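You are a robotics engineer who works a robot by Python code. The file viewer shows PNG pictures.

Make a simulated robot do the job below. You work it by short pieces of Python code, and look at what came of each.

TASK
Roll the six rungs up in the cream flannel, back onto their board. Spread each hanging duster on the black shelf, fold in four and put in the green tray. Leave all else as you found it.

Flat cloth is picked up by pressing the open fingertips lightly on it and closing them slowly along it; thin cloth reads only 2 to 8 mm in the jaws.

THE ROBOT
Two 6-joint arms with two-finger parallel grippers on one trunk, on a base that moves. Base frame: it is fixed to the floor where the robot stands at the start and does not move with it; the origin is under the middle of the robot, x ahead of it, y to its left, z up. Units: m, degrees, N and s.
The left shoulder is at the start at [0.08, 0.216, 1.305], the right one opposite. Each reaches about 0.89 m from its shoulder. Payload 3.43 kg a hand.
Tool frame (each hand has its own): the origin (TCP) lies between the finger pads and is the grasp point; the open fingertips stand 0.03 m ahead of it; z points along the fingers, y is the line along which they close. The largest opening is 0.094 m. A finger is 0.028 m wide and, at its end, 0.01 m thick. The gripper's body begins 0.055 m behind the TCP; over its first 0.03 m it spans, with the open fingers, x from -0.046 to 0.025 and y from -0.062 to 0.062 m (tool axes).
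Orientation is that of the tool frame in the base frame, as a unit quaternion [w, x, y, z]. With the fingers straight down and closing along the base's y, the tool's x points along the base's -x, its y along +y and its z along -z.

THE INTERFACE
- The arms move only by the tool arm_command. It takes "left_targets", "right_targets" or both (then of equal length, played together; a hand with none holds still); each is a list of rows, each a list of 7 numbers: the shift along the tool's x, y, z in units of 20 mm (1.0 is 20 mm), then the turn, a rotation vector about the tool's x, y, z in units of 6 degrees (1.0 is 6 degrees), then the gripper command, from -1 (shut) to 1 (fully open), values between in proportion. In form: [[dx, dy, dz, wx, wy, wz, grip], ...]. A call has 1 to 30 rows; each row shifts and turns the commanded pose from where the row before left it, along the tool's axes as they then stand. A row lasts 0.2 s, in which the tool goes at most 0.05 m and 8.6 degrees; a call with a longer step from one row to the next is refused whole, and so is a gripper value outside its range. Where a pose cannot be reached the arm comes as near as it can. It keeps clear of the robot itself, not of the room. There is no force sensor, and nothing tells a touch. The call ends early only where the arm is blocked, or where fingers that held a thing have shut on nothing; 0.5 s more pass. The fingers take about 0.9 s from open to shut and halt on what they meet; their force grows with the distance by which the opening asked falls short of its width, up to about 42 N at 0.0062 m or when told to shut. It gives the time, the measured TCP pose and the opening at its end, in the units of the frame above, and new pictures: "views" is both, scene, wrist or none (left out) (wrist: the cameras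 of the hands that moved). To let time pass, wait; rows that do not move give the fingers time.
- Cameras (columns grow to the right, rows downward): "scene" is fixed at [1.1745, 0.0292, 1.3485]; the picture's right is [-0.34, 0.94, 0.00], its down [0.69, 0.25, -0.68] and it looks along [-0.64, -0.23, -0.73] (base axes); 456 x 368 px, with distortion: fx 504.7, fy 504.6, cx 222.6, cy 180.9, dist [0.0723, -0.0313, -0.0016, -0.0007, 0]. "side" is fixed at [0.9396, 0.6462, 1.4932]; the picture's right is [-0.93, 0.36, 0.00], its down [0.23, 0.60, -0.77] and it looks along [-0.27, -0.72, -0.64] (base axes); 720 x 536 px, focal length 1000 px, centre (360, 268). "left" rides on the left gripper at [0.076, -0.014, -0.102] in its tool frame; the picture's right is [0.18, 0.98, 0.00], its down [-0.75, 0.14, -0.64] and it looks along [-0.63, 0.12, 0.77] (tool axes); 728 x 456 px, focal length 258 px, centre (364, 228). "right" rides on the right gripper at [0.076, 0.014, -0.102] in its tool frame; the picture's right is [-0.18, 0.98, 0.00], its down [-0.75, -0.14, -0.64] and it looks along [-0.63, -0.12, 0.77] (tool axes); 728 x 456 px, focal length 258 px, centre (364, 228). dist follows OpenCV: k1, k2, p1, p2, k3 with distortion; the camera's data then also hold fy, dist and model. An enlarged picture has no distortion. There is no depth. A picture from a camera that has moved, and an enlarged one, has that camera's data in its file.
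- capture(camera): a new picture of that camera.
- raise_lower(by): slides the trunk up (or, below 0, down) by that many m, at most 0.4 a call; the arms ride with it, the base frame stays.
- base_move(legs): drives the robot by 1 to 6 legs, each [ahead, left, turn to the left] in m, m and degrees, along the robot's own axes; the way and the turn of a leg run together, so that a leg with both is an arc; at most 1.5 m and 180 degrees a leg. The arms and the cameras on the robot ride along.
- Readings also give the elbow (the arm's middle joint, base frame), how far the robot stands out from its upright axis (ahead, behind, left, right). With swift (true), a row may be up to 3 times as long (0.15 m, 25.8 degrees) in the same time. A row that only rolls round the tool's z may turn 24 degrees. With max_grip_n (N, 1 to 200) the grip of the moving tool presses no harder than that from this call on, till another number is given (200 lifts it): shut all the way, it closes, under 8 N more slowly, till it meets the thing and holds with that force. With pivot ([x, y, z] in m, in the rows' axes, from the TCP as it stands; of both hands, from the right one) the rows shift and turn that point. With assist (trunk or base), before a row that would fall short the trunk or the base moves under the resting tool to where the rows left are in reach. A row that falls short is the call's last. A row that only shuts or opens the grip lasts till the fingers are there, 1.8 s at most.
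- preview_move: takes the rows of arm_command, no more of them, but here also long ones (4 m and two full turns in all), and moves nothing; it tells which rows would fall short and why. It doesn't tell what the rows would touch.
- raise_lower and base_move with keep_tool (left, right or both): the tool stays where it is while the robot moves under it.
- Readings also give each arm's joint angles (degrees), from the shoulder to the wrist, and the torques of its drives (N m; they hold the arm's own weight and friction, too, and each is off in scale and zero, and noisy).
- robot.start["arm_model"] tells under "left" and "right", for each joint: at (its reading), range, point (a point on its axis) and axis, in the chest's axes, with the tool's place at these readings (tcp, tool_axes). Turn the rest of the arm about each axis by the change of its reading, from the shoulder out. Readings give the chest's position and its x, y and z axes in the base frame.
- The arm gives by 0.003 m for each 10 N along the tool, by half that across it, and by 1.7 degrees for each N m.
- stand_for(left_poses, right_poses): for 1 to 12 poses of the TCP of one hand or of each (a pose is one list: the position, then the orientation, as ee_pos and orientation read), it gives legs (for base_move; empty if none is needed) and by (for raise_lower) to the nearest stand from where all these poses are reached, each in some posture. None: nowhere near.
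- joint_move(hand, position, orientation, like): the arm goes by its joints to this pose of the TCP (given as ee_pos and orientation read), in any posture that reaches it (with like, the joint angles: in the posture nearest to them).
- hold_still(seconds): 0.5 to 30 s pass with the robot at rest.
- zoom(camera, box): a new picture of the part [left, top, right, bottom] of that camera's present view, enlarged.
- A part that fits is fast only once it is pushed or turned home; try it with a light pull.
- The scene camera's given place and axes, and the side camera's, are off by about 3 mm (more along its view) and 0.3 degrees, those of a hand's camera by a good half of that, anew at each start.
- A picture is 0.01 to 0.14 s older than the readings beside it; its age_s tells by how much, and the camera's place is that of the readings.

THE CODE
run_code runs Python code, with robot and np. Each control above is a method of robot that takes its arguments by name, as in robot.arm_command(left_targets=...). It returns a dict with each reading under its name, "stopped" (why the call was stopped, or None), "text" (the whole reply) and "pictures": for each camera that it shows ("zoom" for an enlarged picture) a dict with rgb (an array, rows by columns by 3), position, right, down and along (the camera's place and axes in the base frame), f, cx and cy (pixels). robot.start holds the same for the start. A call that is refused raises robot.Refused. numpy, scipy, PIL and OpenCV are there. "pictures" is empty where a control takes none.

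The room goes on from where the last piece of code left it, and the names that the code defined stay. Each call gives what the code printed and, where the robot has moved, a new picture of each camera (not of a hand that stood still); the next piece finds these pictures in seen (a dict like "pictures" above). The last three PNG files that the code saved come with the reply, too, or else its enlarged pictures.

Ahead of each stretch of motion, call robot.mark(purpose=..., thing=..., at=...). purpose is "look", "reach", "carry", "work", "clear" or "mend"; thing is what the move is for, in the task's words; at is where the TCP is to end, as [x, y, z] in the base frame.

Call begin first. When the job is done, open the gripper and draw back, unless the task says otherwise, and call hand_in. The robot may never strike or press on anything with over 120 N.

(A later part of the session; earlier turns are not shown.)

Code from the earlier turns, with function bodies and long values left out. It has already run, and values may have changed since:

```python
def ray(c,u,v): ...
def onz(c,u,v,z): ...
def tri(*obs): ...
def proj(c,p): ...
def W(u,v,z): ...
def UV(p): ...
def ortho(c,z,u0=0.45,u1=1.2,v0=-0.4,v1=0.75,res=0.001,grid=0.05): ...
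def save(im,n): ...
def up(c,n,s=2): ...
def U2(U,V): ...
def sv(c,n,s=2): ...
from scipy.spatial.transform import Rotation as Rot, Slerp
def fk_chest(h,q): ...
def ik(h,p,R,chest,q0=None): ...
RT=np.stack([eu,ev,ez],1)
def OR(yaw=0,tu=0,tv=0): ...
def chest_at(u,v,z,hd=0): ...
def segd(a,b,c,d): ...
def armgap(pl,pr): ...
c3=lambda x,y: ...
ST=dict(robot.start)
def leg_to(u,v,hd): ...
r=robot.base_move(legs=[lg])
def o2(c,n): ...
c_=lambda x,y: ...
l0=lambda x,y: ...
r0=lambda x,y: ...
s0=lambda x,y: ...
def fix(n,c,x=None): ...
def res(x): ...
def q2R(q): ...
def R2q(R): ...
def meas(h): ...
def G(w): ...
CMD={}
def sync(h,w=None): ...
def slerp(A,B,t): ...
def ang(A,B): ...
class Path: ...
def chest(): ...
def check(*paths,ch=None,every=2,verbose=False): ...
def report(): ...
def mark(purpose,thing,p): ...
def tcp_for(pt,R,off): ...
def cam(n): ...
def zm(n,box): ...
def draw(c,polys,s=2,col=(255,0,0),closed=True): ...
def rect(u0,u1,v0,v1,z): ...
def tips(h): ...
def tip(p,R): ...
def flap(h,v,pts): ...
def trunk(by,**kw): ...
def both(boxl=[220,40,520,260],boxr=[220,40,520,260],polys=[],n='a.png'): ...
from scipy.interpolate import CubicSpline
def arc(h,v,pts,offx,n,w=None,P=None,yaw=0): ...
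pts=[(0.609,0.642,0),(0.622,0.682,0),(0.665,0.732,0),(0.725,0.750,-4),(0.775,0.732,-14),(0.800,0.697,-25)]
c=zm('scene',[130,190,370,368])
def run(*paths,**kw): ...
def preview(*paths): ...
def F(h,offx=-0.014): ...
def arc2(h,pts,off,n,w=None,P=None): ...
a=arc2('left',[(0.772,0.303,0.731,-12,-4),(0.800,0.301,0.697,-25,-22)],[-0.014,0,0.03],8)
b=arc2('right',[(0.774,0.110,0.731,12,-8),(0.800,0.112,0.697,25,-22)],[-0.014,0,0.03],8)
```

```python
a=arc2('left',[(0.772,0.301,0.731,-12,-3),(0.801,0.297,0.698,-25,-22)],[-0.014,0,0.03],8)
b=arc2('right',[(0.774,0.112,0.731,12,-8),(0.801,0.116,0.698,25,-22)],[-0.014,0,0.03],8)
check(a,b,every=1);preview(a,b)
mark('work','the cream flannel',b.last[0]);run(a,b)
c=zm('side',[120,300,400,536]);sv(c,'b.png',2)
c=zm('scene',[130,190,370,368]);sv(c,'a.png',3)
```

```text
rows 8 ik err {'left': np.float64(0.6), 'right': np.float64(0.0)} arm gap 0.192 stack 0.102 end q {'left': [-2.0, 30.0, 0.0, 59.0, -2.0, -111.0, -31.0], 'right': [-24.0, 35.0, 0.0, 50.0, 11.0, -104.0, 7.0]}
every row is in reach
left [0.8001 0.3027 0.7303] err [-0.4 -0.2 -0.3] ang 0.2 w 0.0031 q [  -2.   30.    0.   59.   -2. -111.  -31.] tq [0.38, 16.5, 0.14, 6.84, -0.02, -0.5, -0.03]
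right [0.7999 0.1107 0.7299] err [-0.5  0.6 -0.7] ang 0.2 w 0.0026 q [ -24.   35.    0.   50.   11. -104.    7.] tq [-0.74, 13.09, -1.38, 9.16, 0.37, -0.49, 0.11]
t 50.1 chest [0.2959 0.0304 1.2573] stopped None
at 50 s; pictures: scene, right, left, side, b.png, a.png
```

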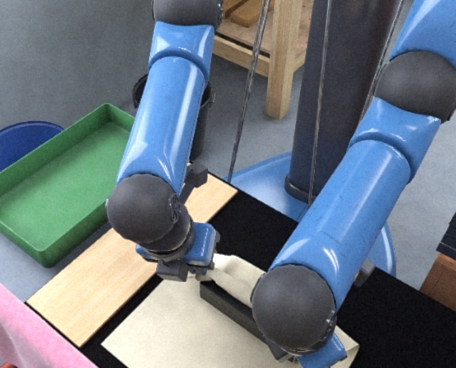

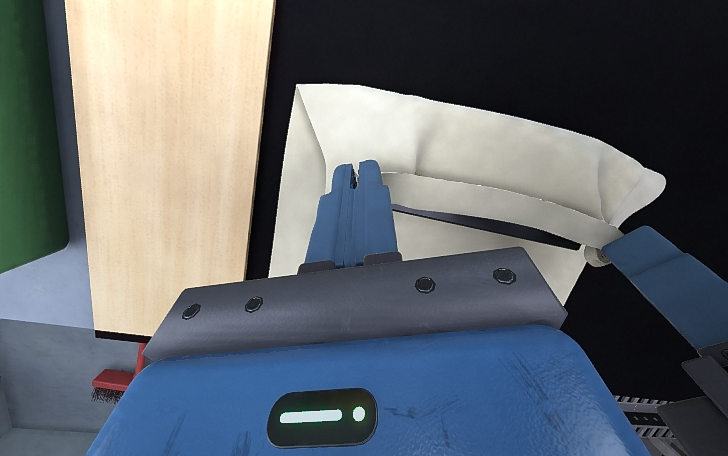

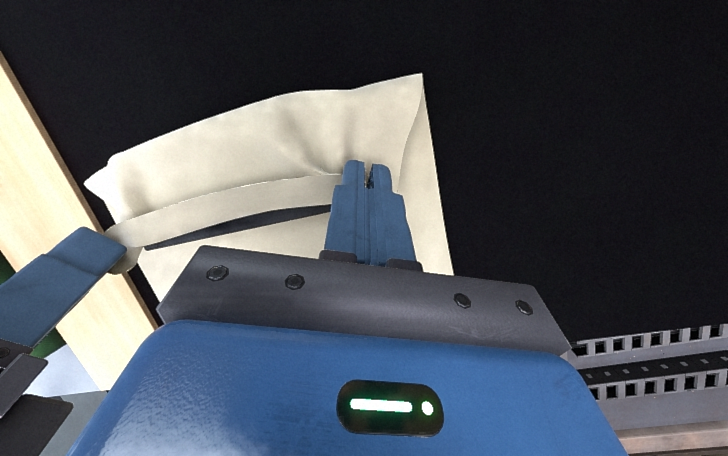

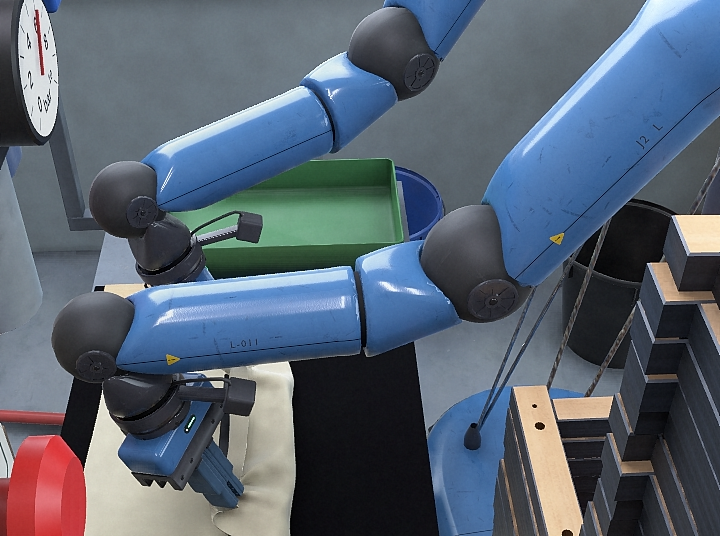

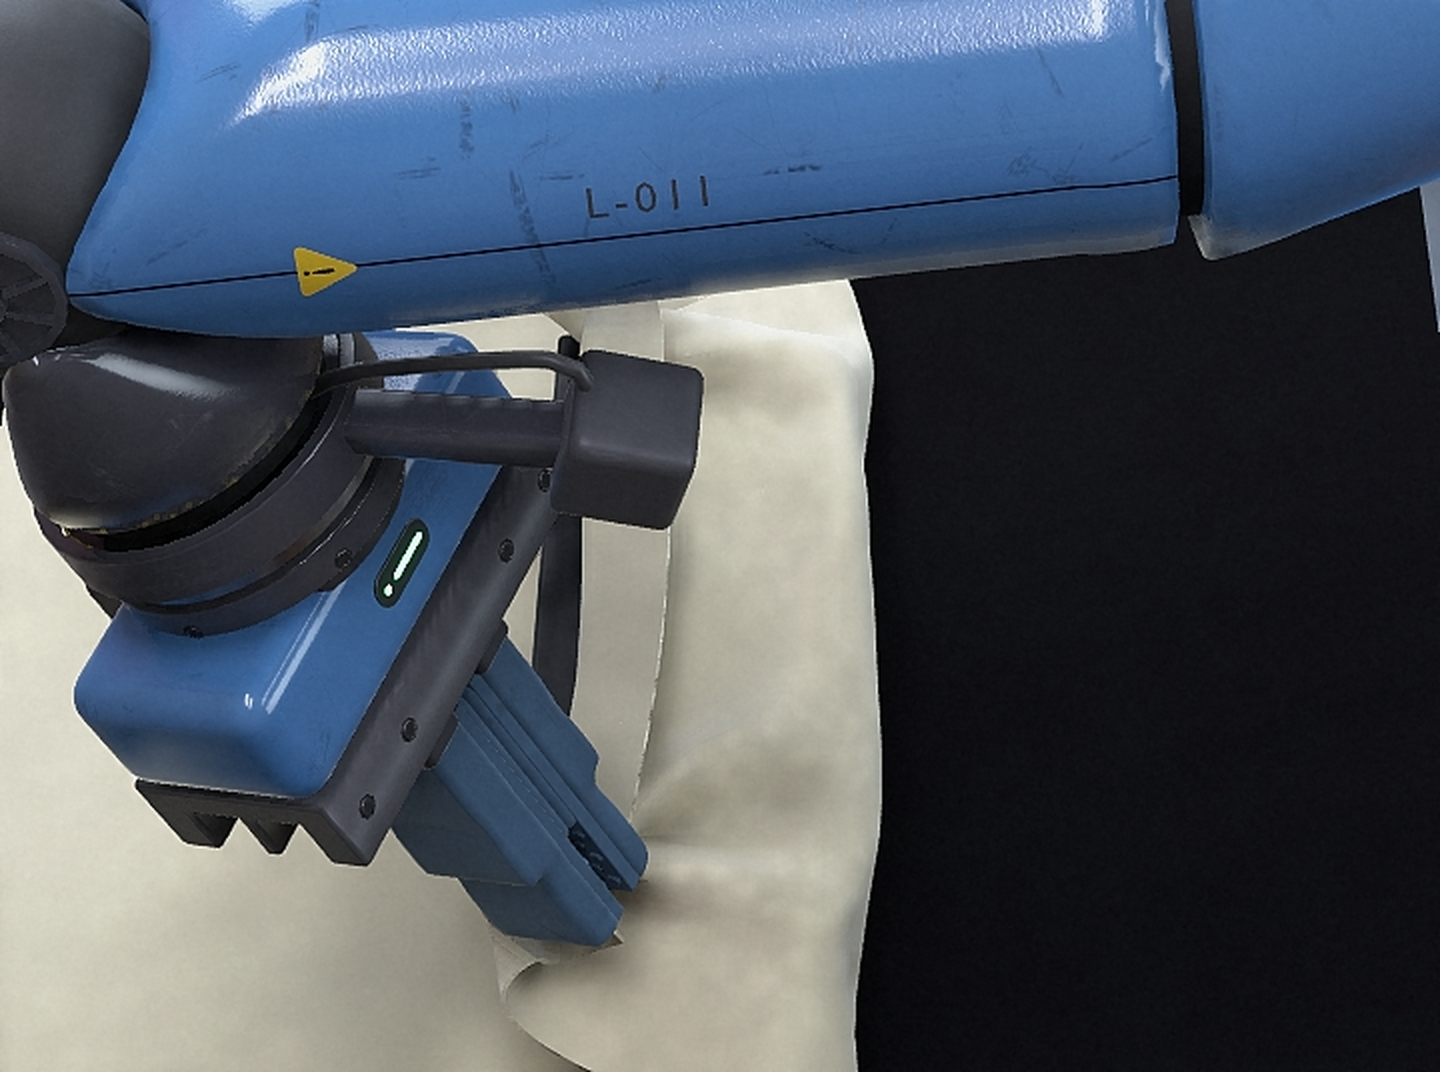

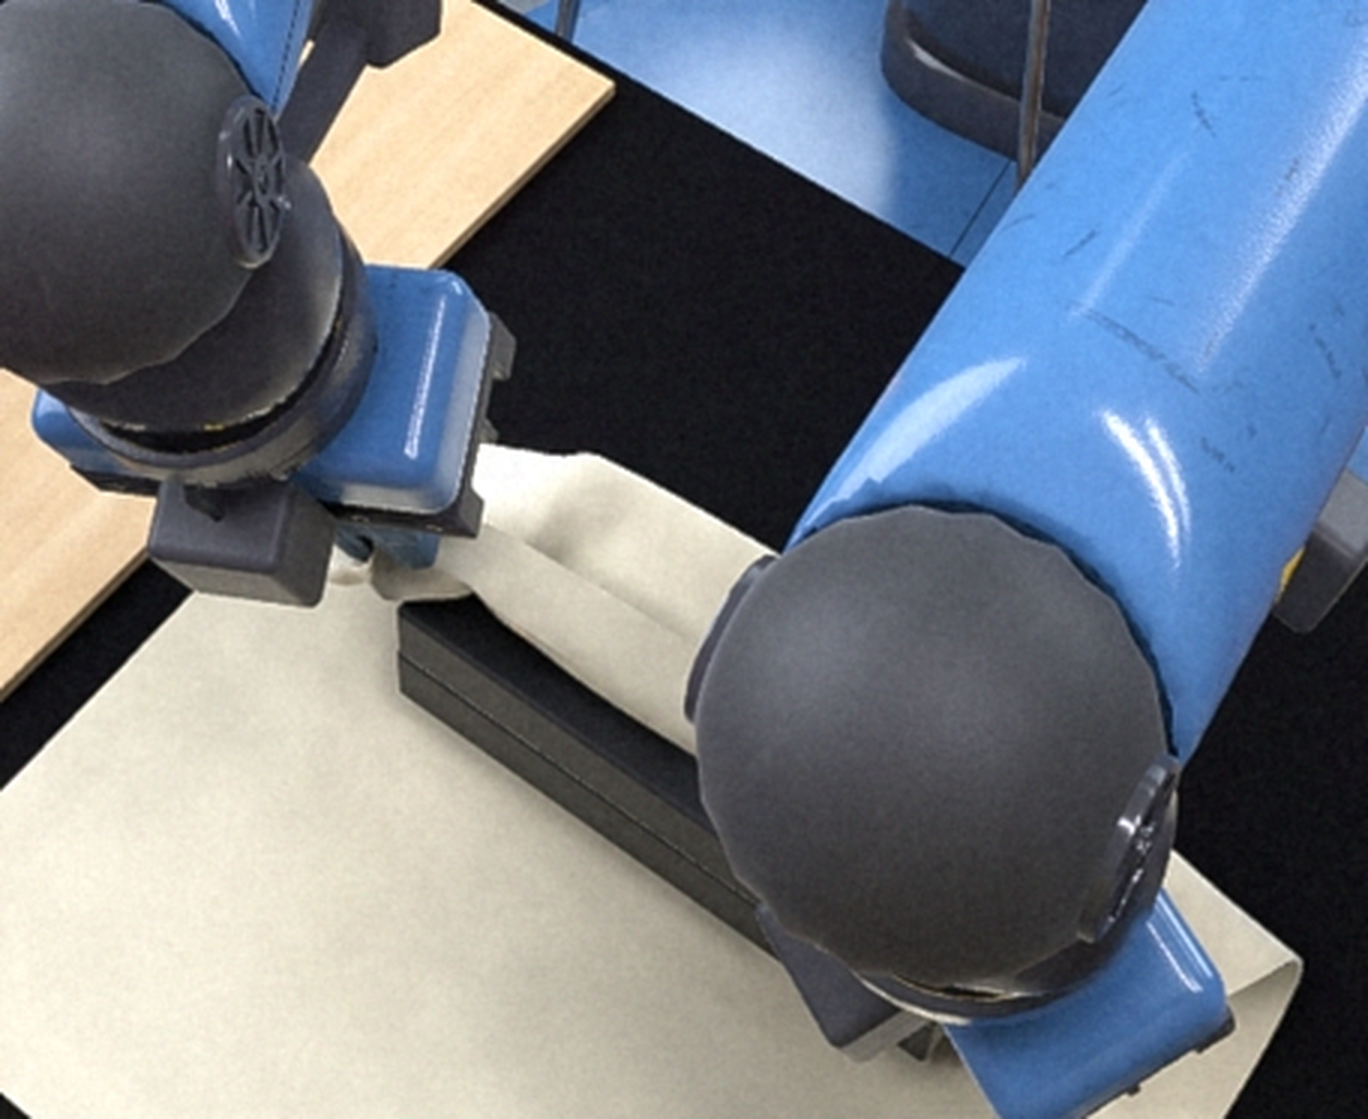

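```python
a=Path('left').to(w=0.046,n=1).wait(1);b=Path('right').to(w=0.046,n=1).wait(1)
a.to(a.last[0]+[0.04,0.004,0.004],OR(-10,-10),n=4);b.to(b.last[0]+[0.04,-0.004,0.004],OR(10,-10),n=4)
check(a,b);preview(a,b)
mark('clear','the cream flannel',b.last[0]);run(a,b)
c=zm('side',[120,300,400,536]);sv(c,'b.png',2)
c=zm('scene',[130,190,370,368]);sv(c,'a.png',3)
```

```text
rows 6 ik err {'left': np.float64(0.0), 'right': np.float64(0.0)} arm gap 0.192 stack 0.11 end q {'left': [-1.0, 30.0, 0.0, 63.0, -1.0, -102.0, -16.0], 'right': [-23.0, 34.0, 0.0, 55.0, 5.0, -98.0, 21.0]}
every row is in reach
left [0.8404 0.3072 0.7349] err [-0.1  0.2  0.3] ang 0.3 w 0.0466 q [  -2.   29.    0.   63.   -1. -102.  -16.] tq [-0.28, 16.7, -0.03, 7.39, -0.06, -0.24, -0.14]
right [0.841  0.1071 0.7346] err [0.5 1.1 0. ] ang 0.4 w 0.0456 q [-24.  34.   0.  55.   5. -98.  21.] tq [-0.92, 13.08, -1.06, 9.11, 0.26, -0.14, 0.06]
t 52.4 chest [0.2963 0.0306 1.2573] stopped None
at 52 s; pictures: scene, right, left, side, b.png, a.png
```

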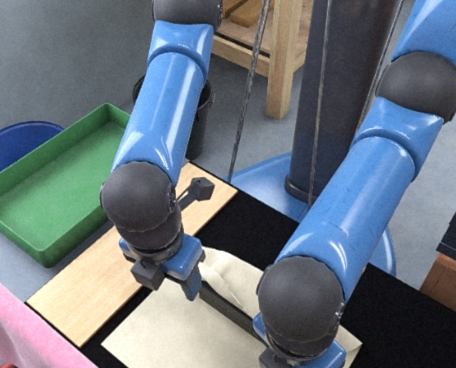

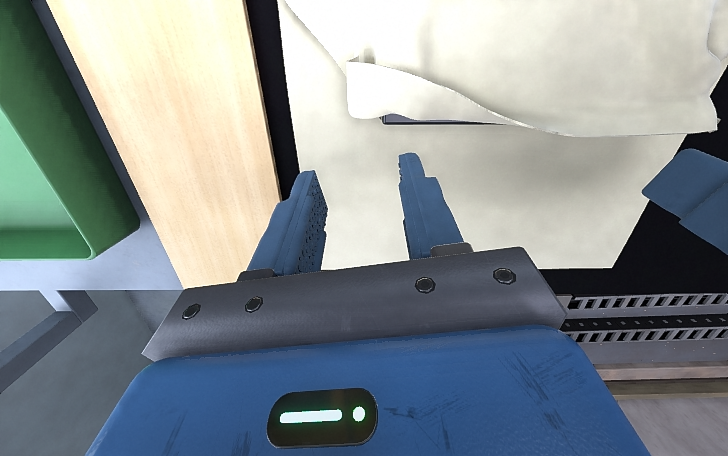

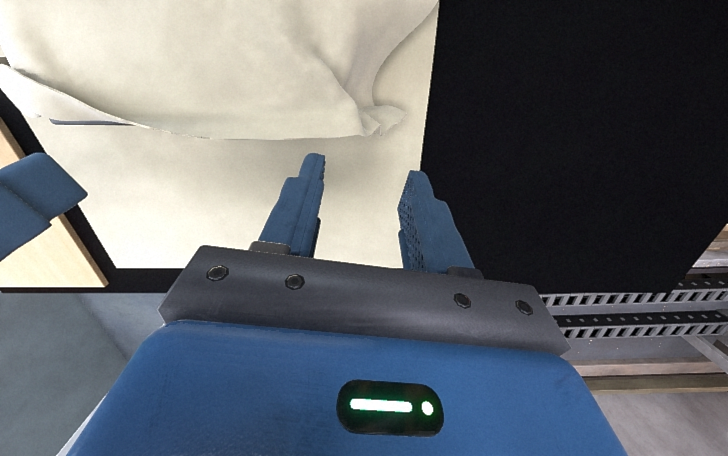

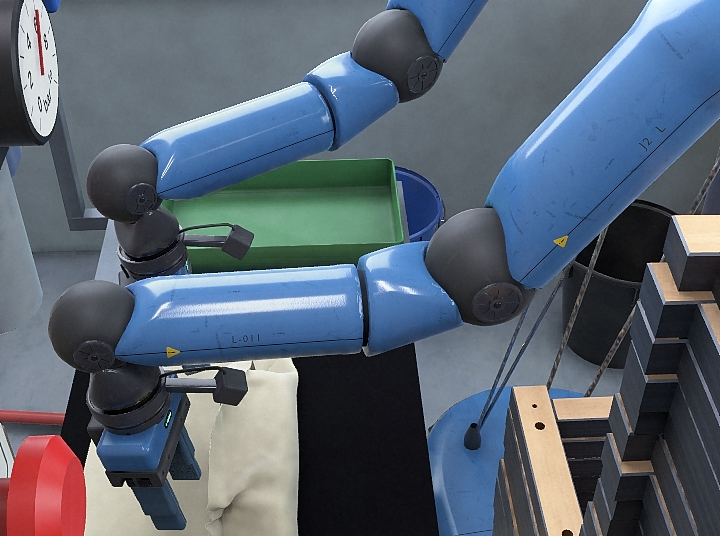

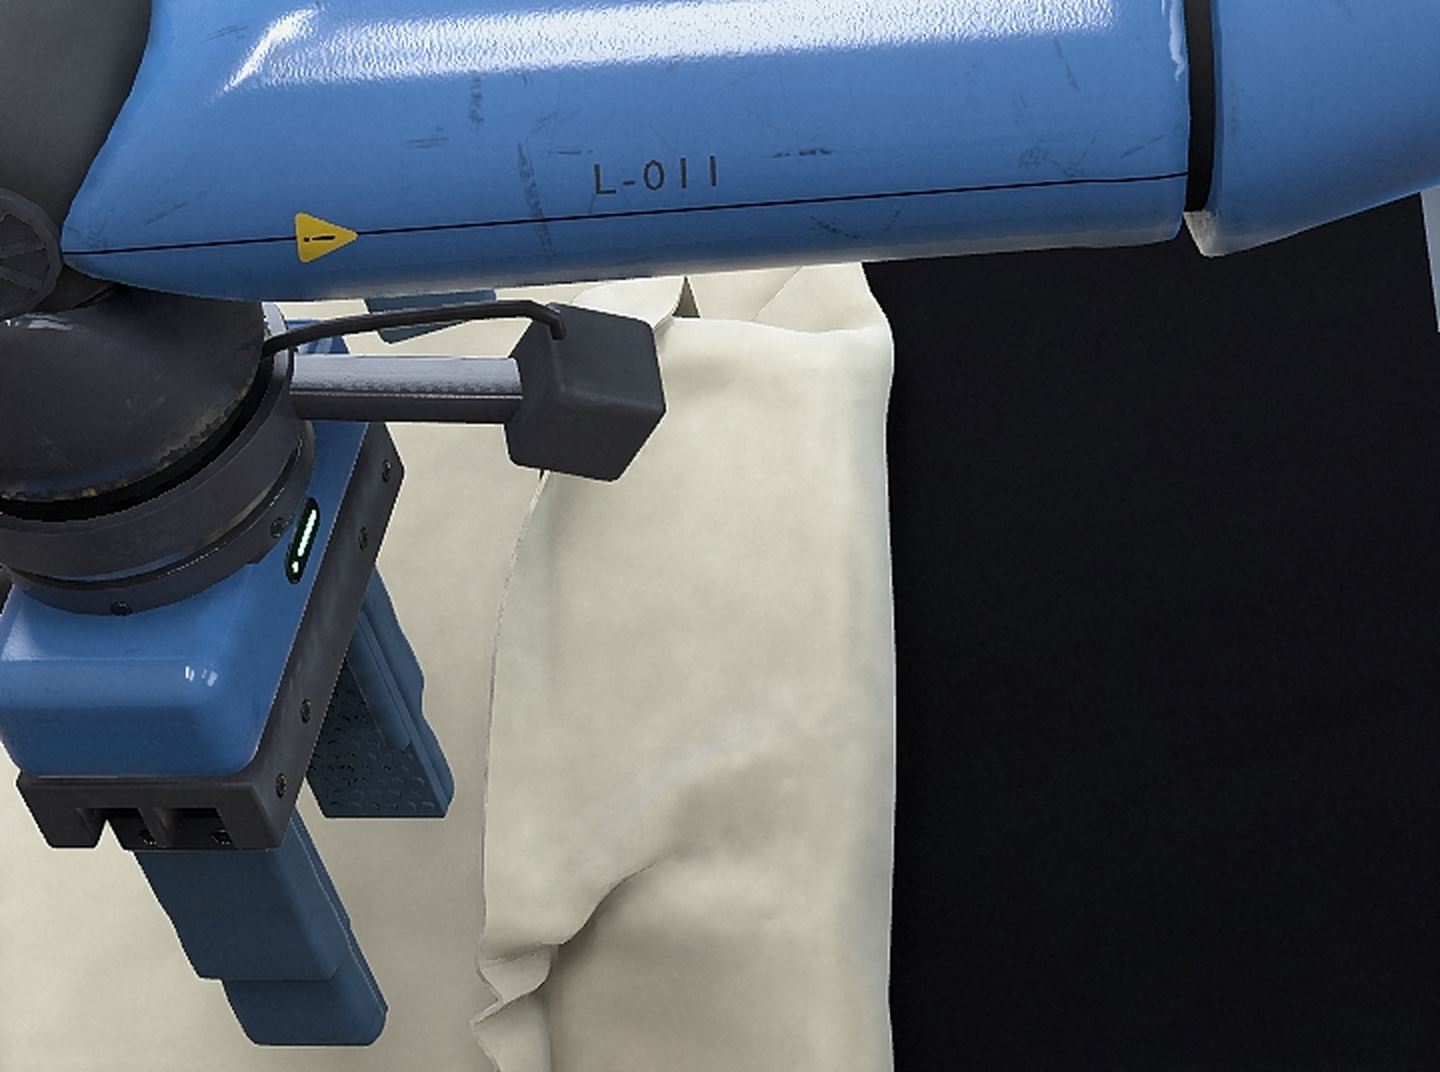

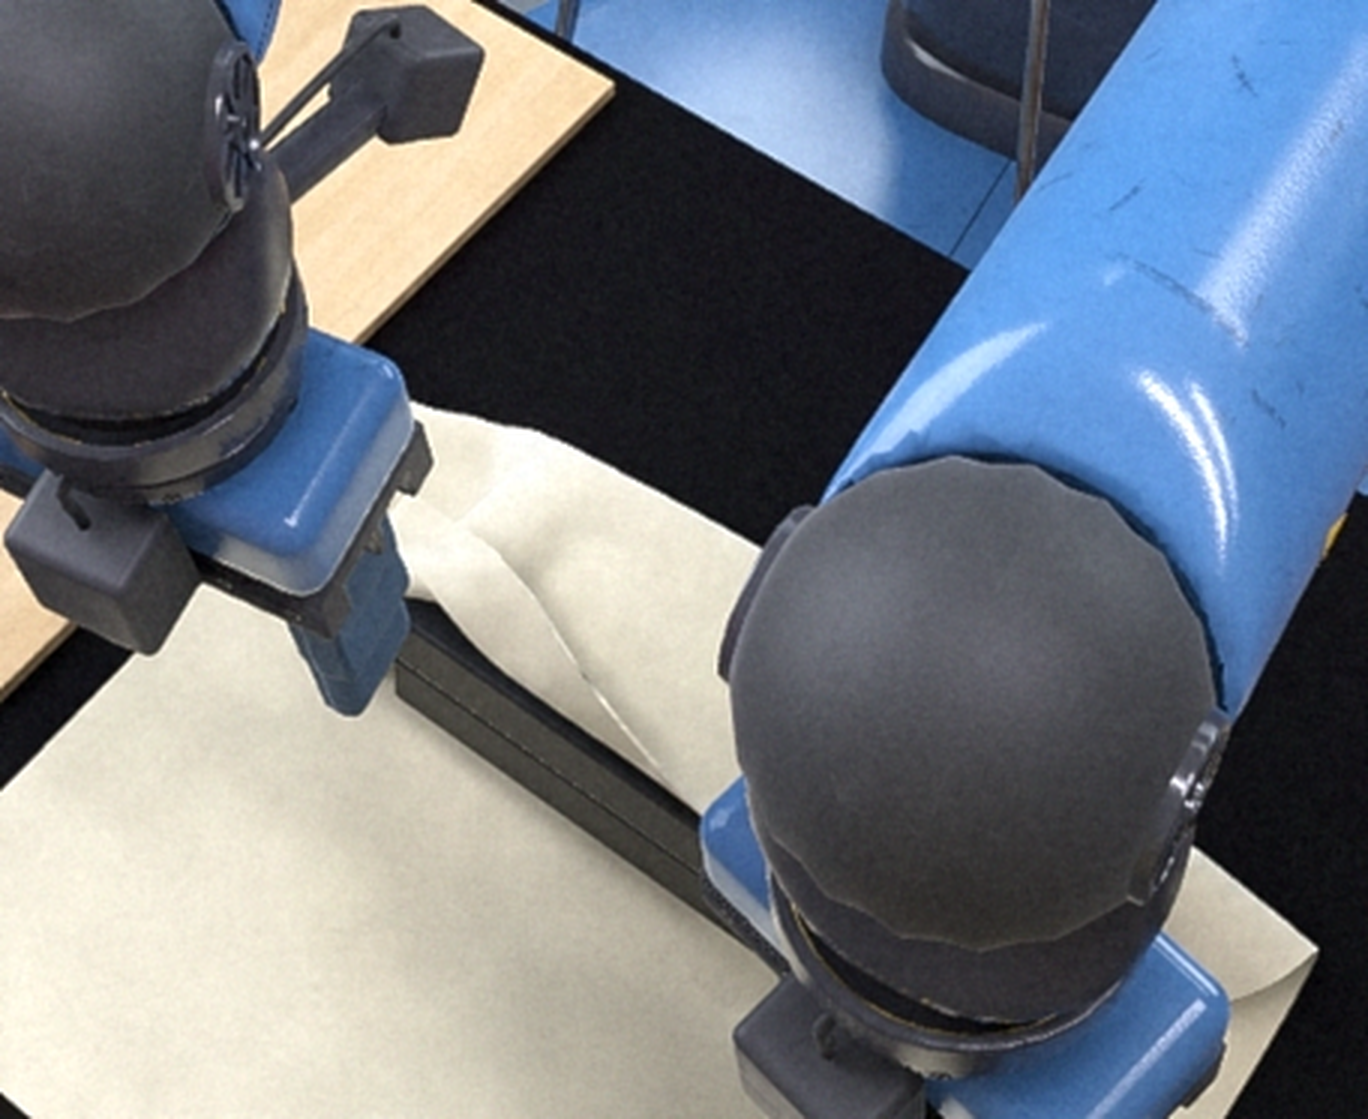

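```python
cr=zm('right',[270,0,590,200]);cl=zm('left',[120,0,440,200]);sv(cr,'a.png');sv(cl,'b.png')
Rr,Ll,Sd=cam('right'),cam('left'),cam('side')
kw=dict(u0=0.68,u1=0.88,v0=0.0,v1=0.40,res=0.0005,grid=0.02)
save(np.vstack([np.hstack([ortho(Ll,0.691,**kw),ortho(Rr,0.691,**kw)]),np.hstack([ortho(Sd,0.691,**kw),ortho(cam('scene'),0.691,**kw)])]),'c.png')
```

```text
at 52 s; pictures: a.png, b.png, c.png
```

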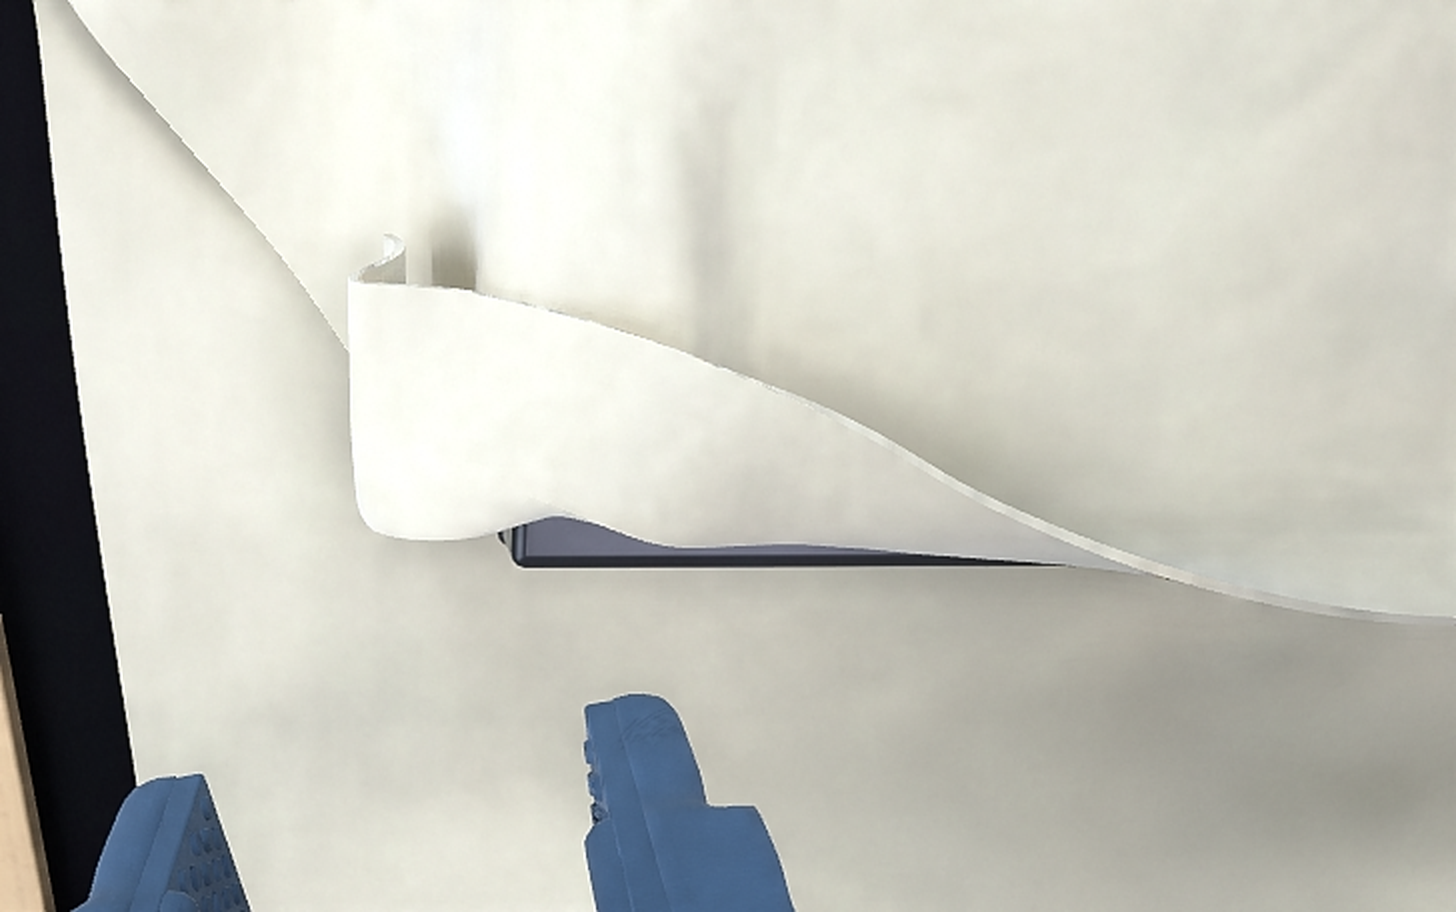

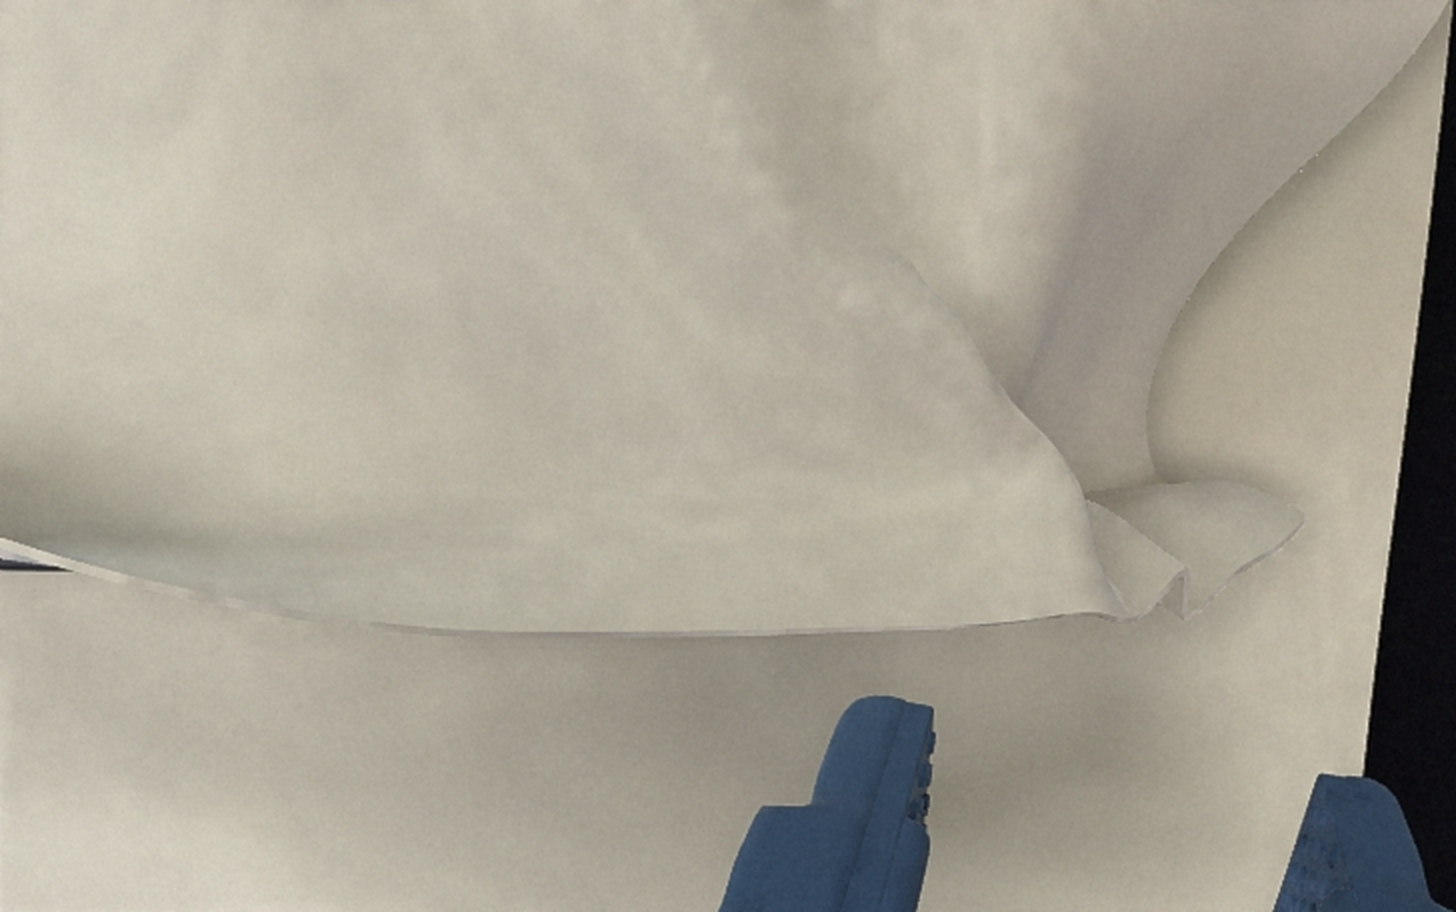

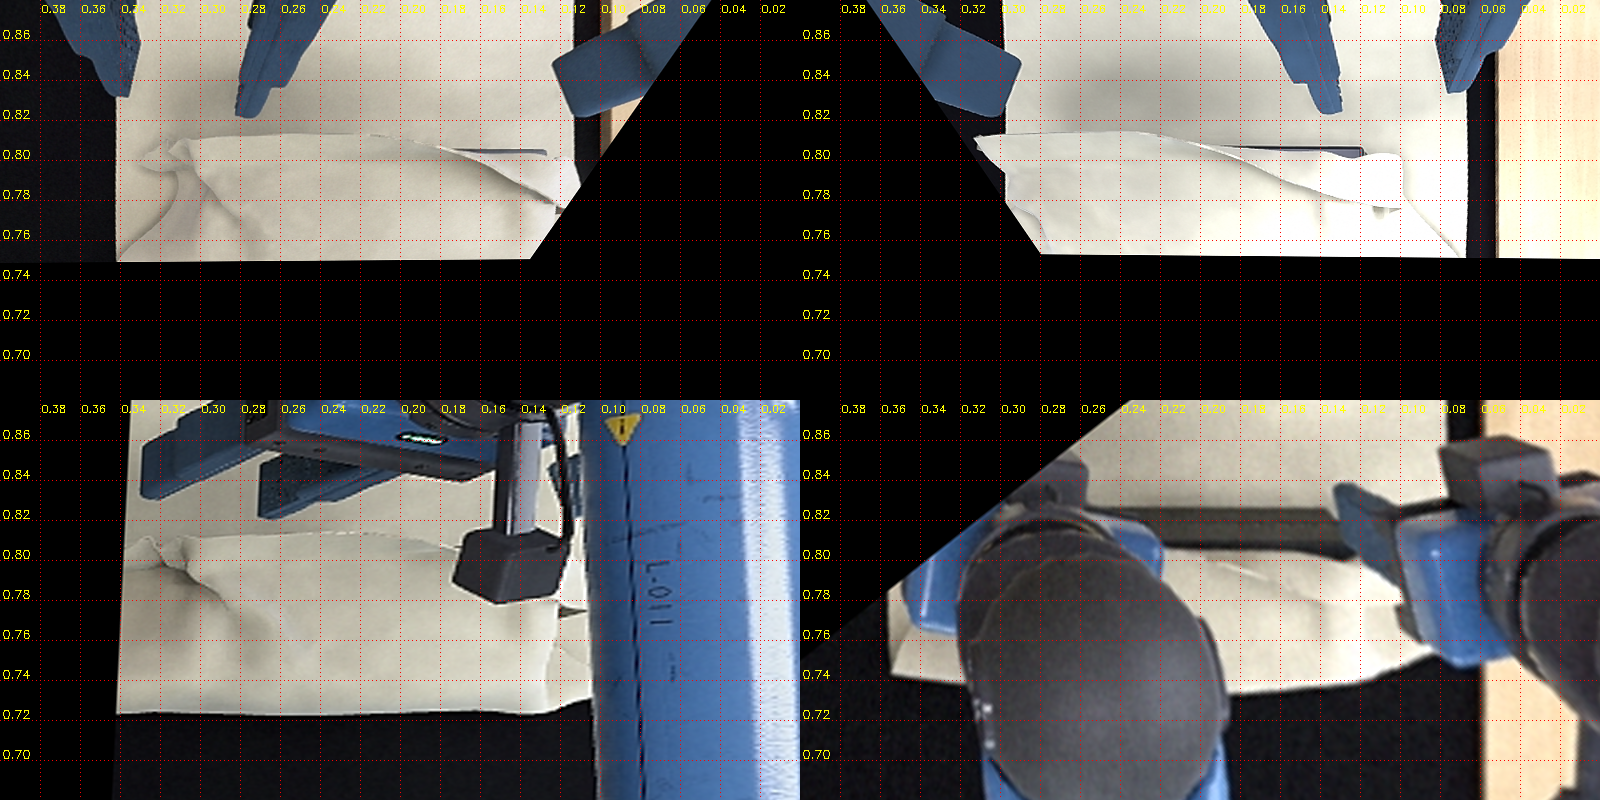

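```python
def stroke(h,v,w):
    P=Path(h).to((0.754,v,0.7245),OR(),w=w,via=[(0.82,v,0.78),(0.754,v,0.77)],n=7)
    for u,z in [(0.766,0.6935),(0.785,0.6935),(0.804,0.6935),(0.819,0.6935),(0.8245,0.688),(0.825,0.677),(0.825,0.667),(0.825,0.667)]: P.add((u,v,z+0.03),OR())
    return P.to((0.86,v,0.725),n=3)
a=stroke('left',0.287,0.06);b=stroke('right',0.146,0.046)
check(a,b);preview(a,b)
```

```text
rows 18 ik err {'left': np.float64(0.0), 'right': np.float64(0.0)} arm gap 0.14 stack 0.11 end q {'left': [-4.0, 26.0, 0.0, 67.0, -0.0, -93.0, -4.0], 'right': [-28.0, 36.0, 0.0, 50.0, 0.0, -86.0, 35.0]}
every row is in reach
at 52 s; pictures: scene, side
```

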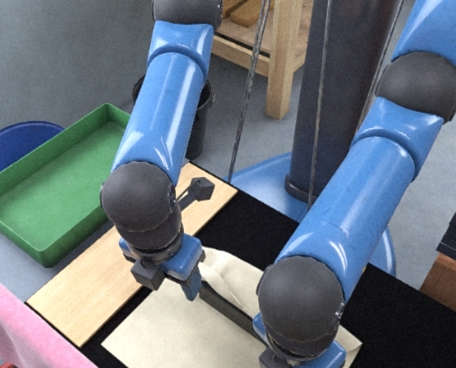

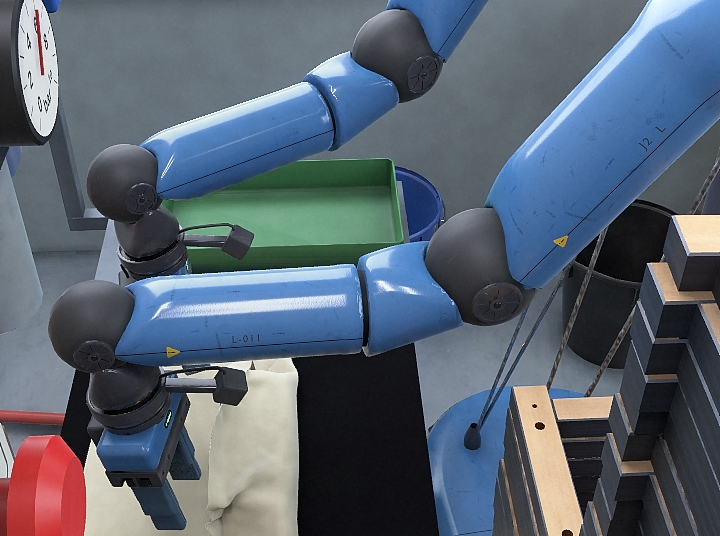

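```python
mark('work','the cream flannel',b.last[0]);run(a,b)
c=zm('side',[120,300,400,536]);sv(c,'b.png',2)
c=zm('scene',[130,190,370,368]);sv(c,'a.png',3)
```

```text
left [0.8598 0.2869 0.7247] err [-0.2 -0.1 -0.3] ang 0.2 w 0.0605 q [ -4.  26.   0.  67.   0. -93.  -4.] tq [0.57, 16.04, -0.06, 7.71, -0.02, -0.21, -0.15]
right [0.8601 0.1464 0.7246] err [ 0.1  0.4 -0.4] ang 0.4 w 0.0456 q [-28.  36.   0.  50.   0. -86.  35.] tq [-1.06, 13.39, -1.16, 9.92, 0.18, 0.09, 0.14]
t 56.5 chest [0.2966 0.0306 1.2573] stopped None
at 57 s; pictures: scene, right, left, side, b.png, a.png
```

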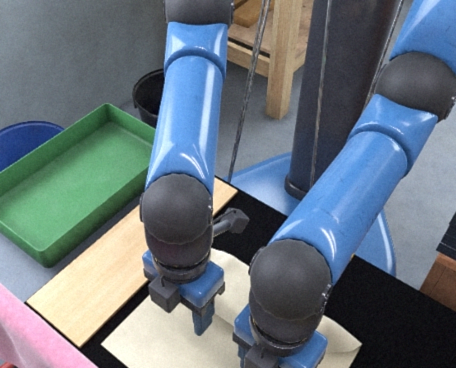

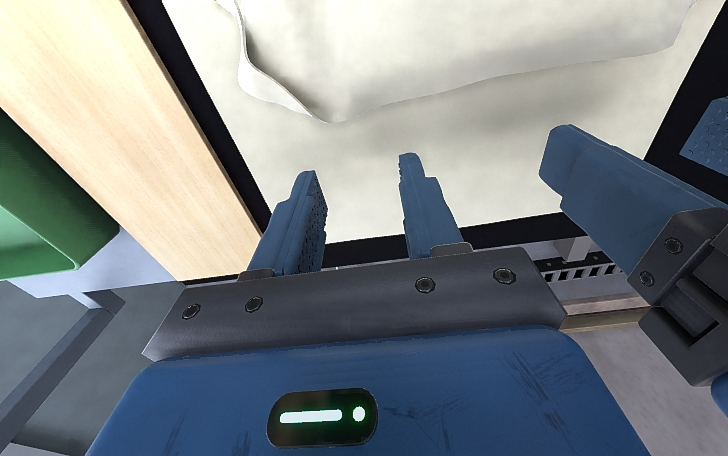

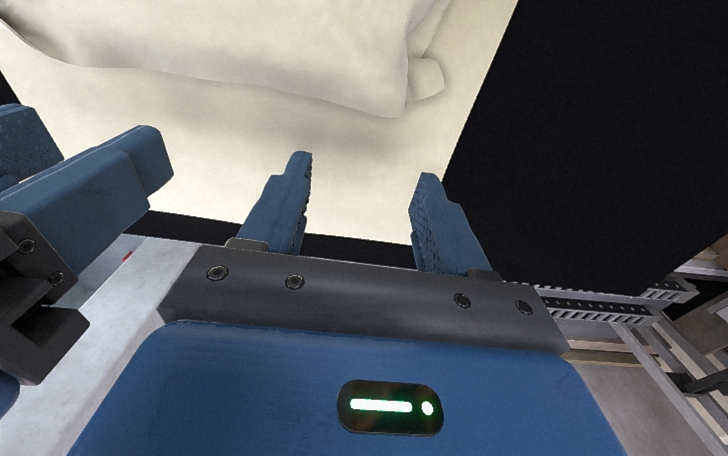

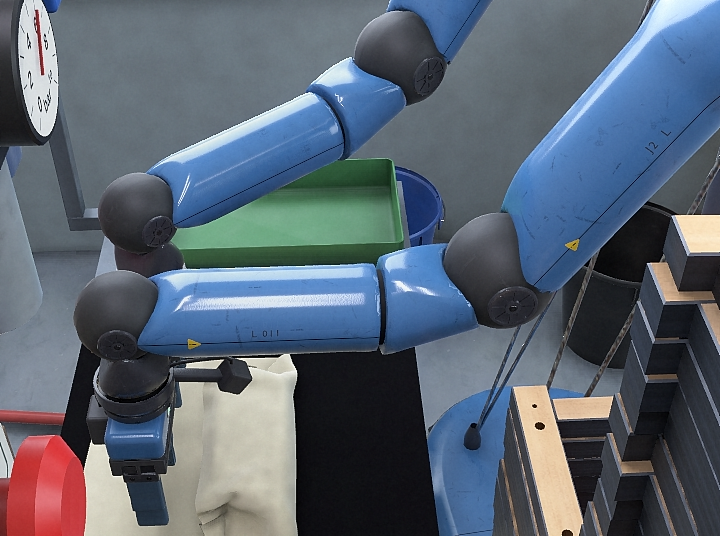

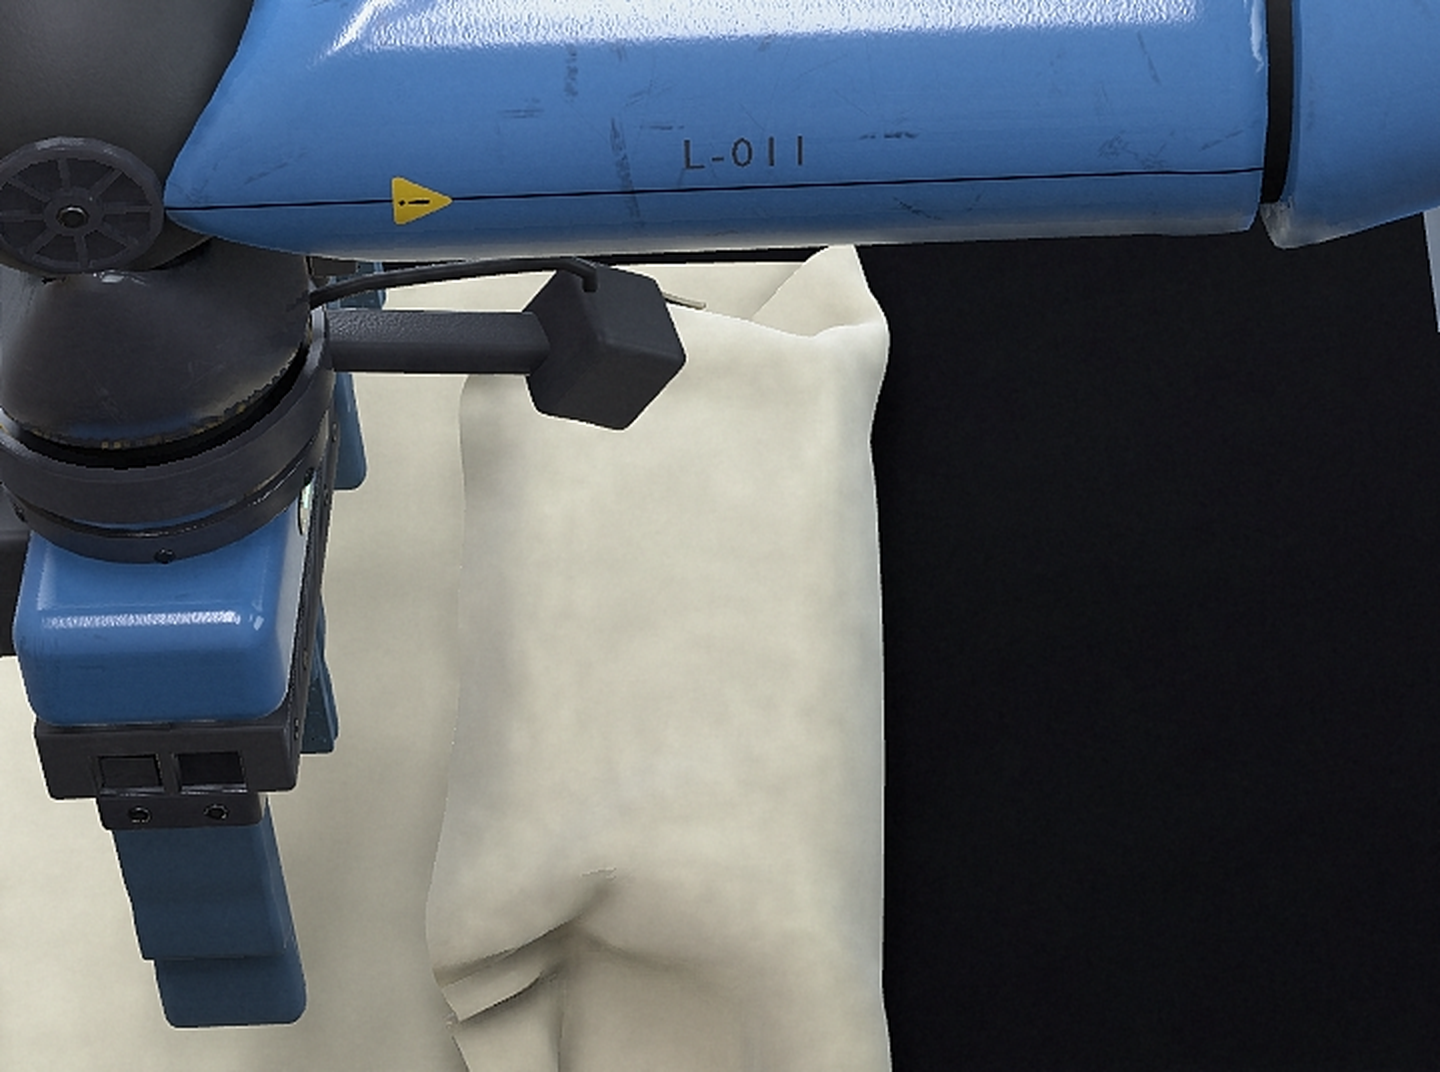

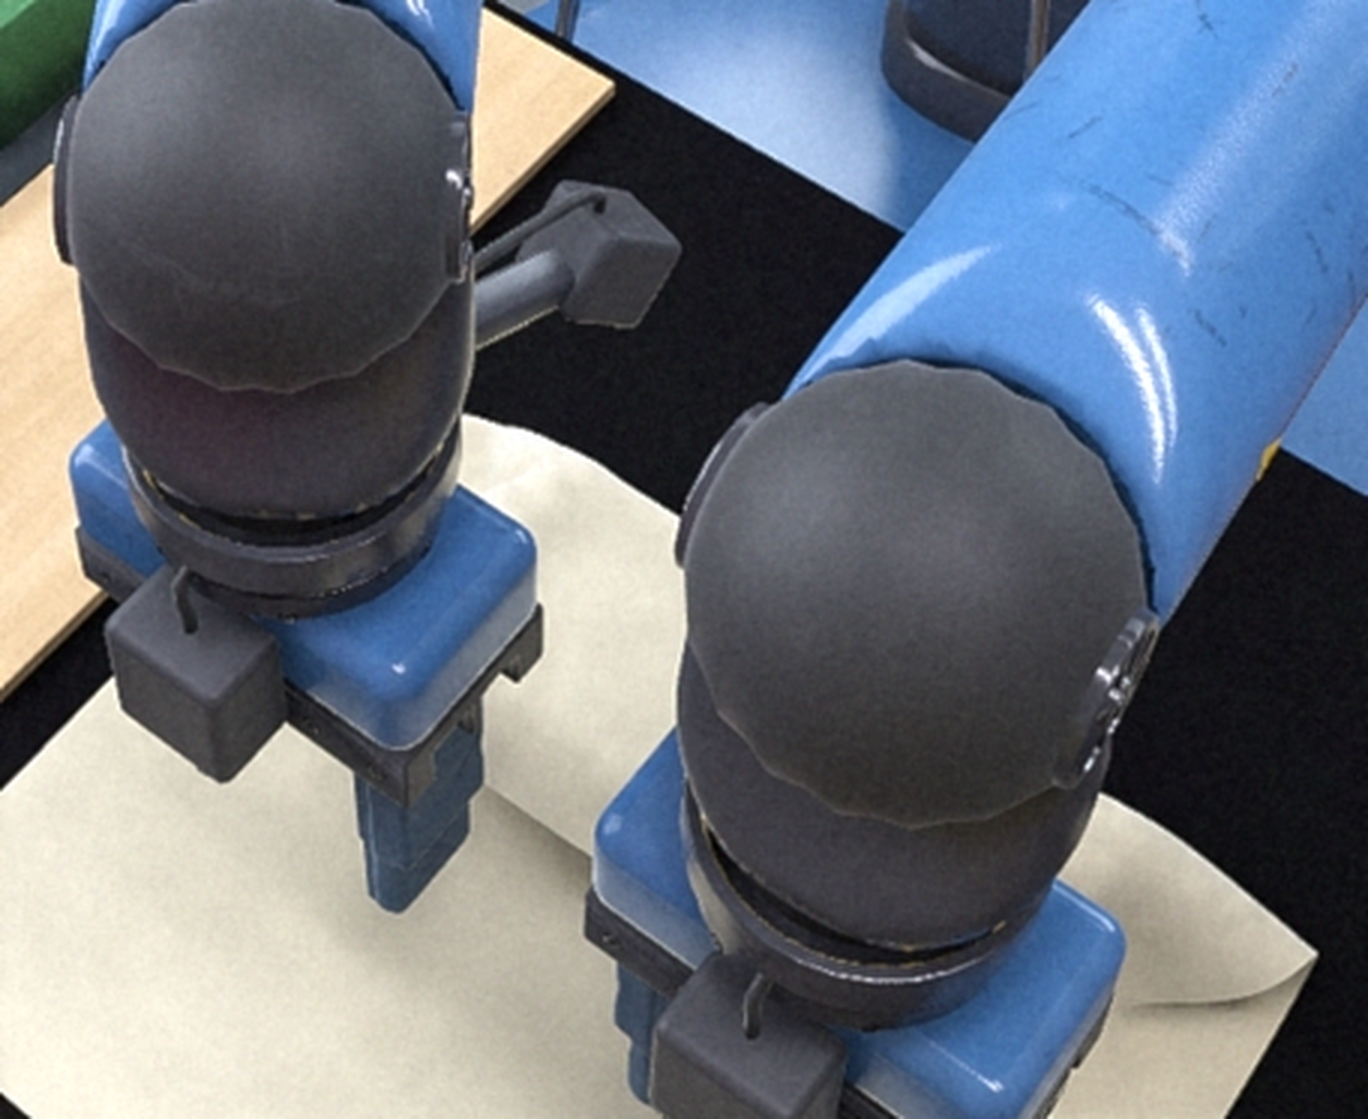

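```python
Rr,Ll,Sd,Sc=cam('right'),cam('left'),cam('side'),cam('scene')
kw=dict(u0=0.78,u1=1.0,v0=0.0,v1=0.40,res=0.0005,grid=0.02)
save(np.vstack([np.hstack([ortho(Ll,0.6425,**kw),ortho(Rr,0.6425,**kw)]),np.hstack([ortho(Sd,0.6425,**kw),ortho(Sc,0.6425,**kw)])]),'c.png')
for tl in (0,8):
  for cz in (1.19,1.17,1.15):
    ch=(np.r_[chest()[0][:2],cz],chest()[1])
    print(tl,cz,[ (ik(h,RT@tcp_for((0.944,v,0.641),OR(0,tl),[0.014,0,0.03]),OR(0,tl),ch)[0].round().tolist(),round(ik(h,RT@tcp_for((0.944,v,0.641),OR(0,tl),[0.014,0,0.03]),OR(0,tl),ch)[1],1)) for h,v in [('left',0.33),('right',0.10)]])
```

```text
0 1.19 [([-0.0, 57.0, 0.0, 13.0, -0.0, -69.0, -7.0], np.float64(4.0)), ([-19.0, 57.0, 0.0, 13.0, 0.0, -68.0, 26.0], np.float64(7.6))]
0 1.17 [([-0.0, 53.0, 0.0, 24.0, -0.0, -77.0, -7.0], np.float64(0.0)), ([-19.0, 58.0, 0.0, 13.0, 0.0, -71.0, 26.0], np.float64(1.0))]
0 1.15 [([-0.0, 50.0, 0.0, 34.0, -0.0, -84.0, -7.0], np.float64(0.0)), ([-19.0, 53.0, 0.0, 29.0, 0.0, -81.0, 26.0], np.float64(0.0))]
8 1.19 [([0.0, 42.0, 0.0, 42.0, 1.0, -76.0, -8.0], np.float64(0.0)), ([-20.0, 45.0, 0.0, 37.0, -4.0, -75.0, 28.0], np.float64(0.0))]
8 1.17 [([0.0, 41.0, 0.0, 48.0, 1.0, -81.0, -8.0], np.float64(0.0)), ([-20.0, 43.0, 0.0, 43.0, -4.0, -80.0, 28.0], np.float64(0.0))]
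8 1.15 [([0.0, 40.0, 0.0, 53.0, 1.0, -85.0, -7.0], np.float64(0.0)), ([-20.0, 42.0, 0.0, 49.0, -4.0, -84.0, 28.0], np.float64(0.0))]
at 57 s; pictures: c.png
```

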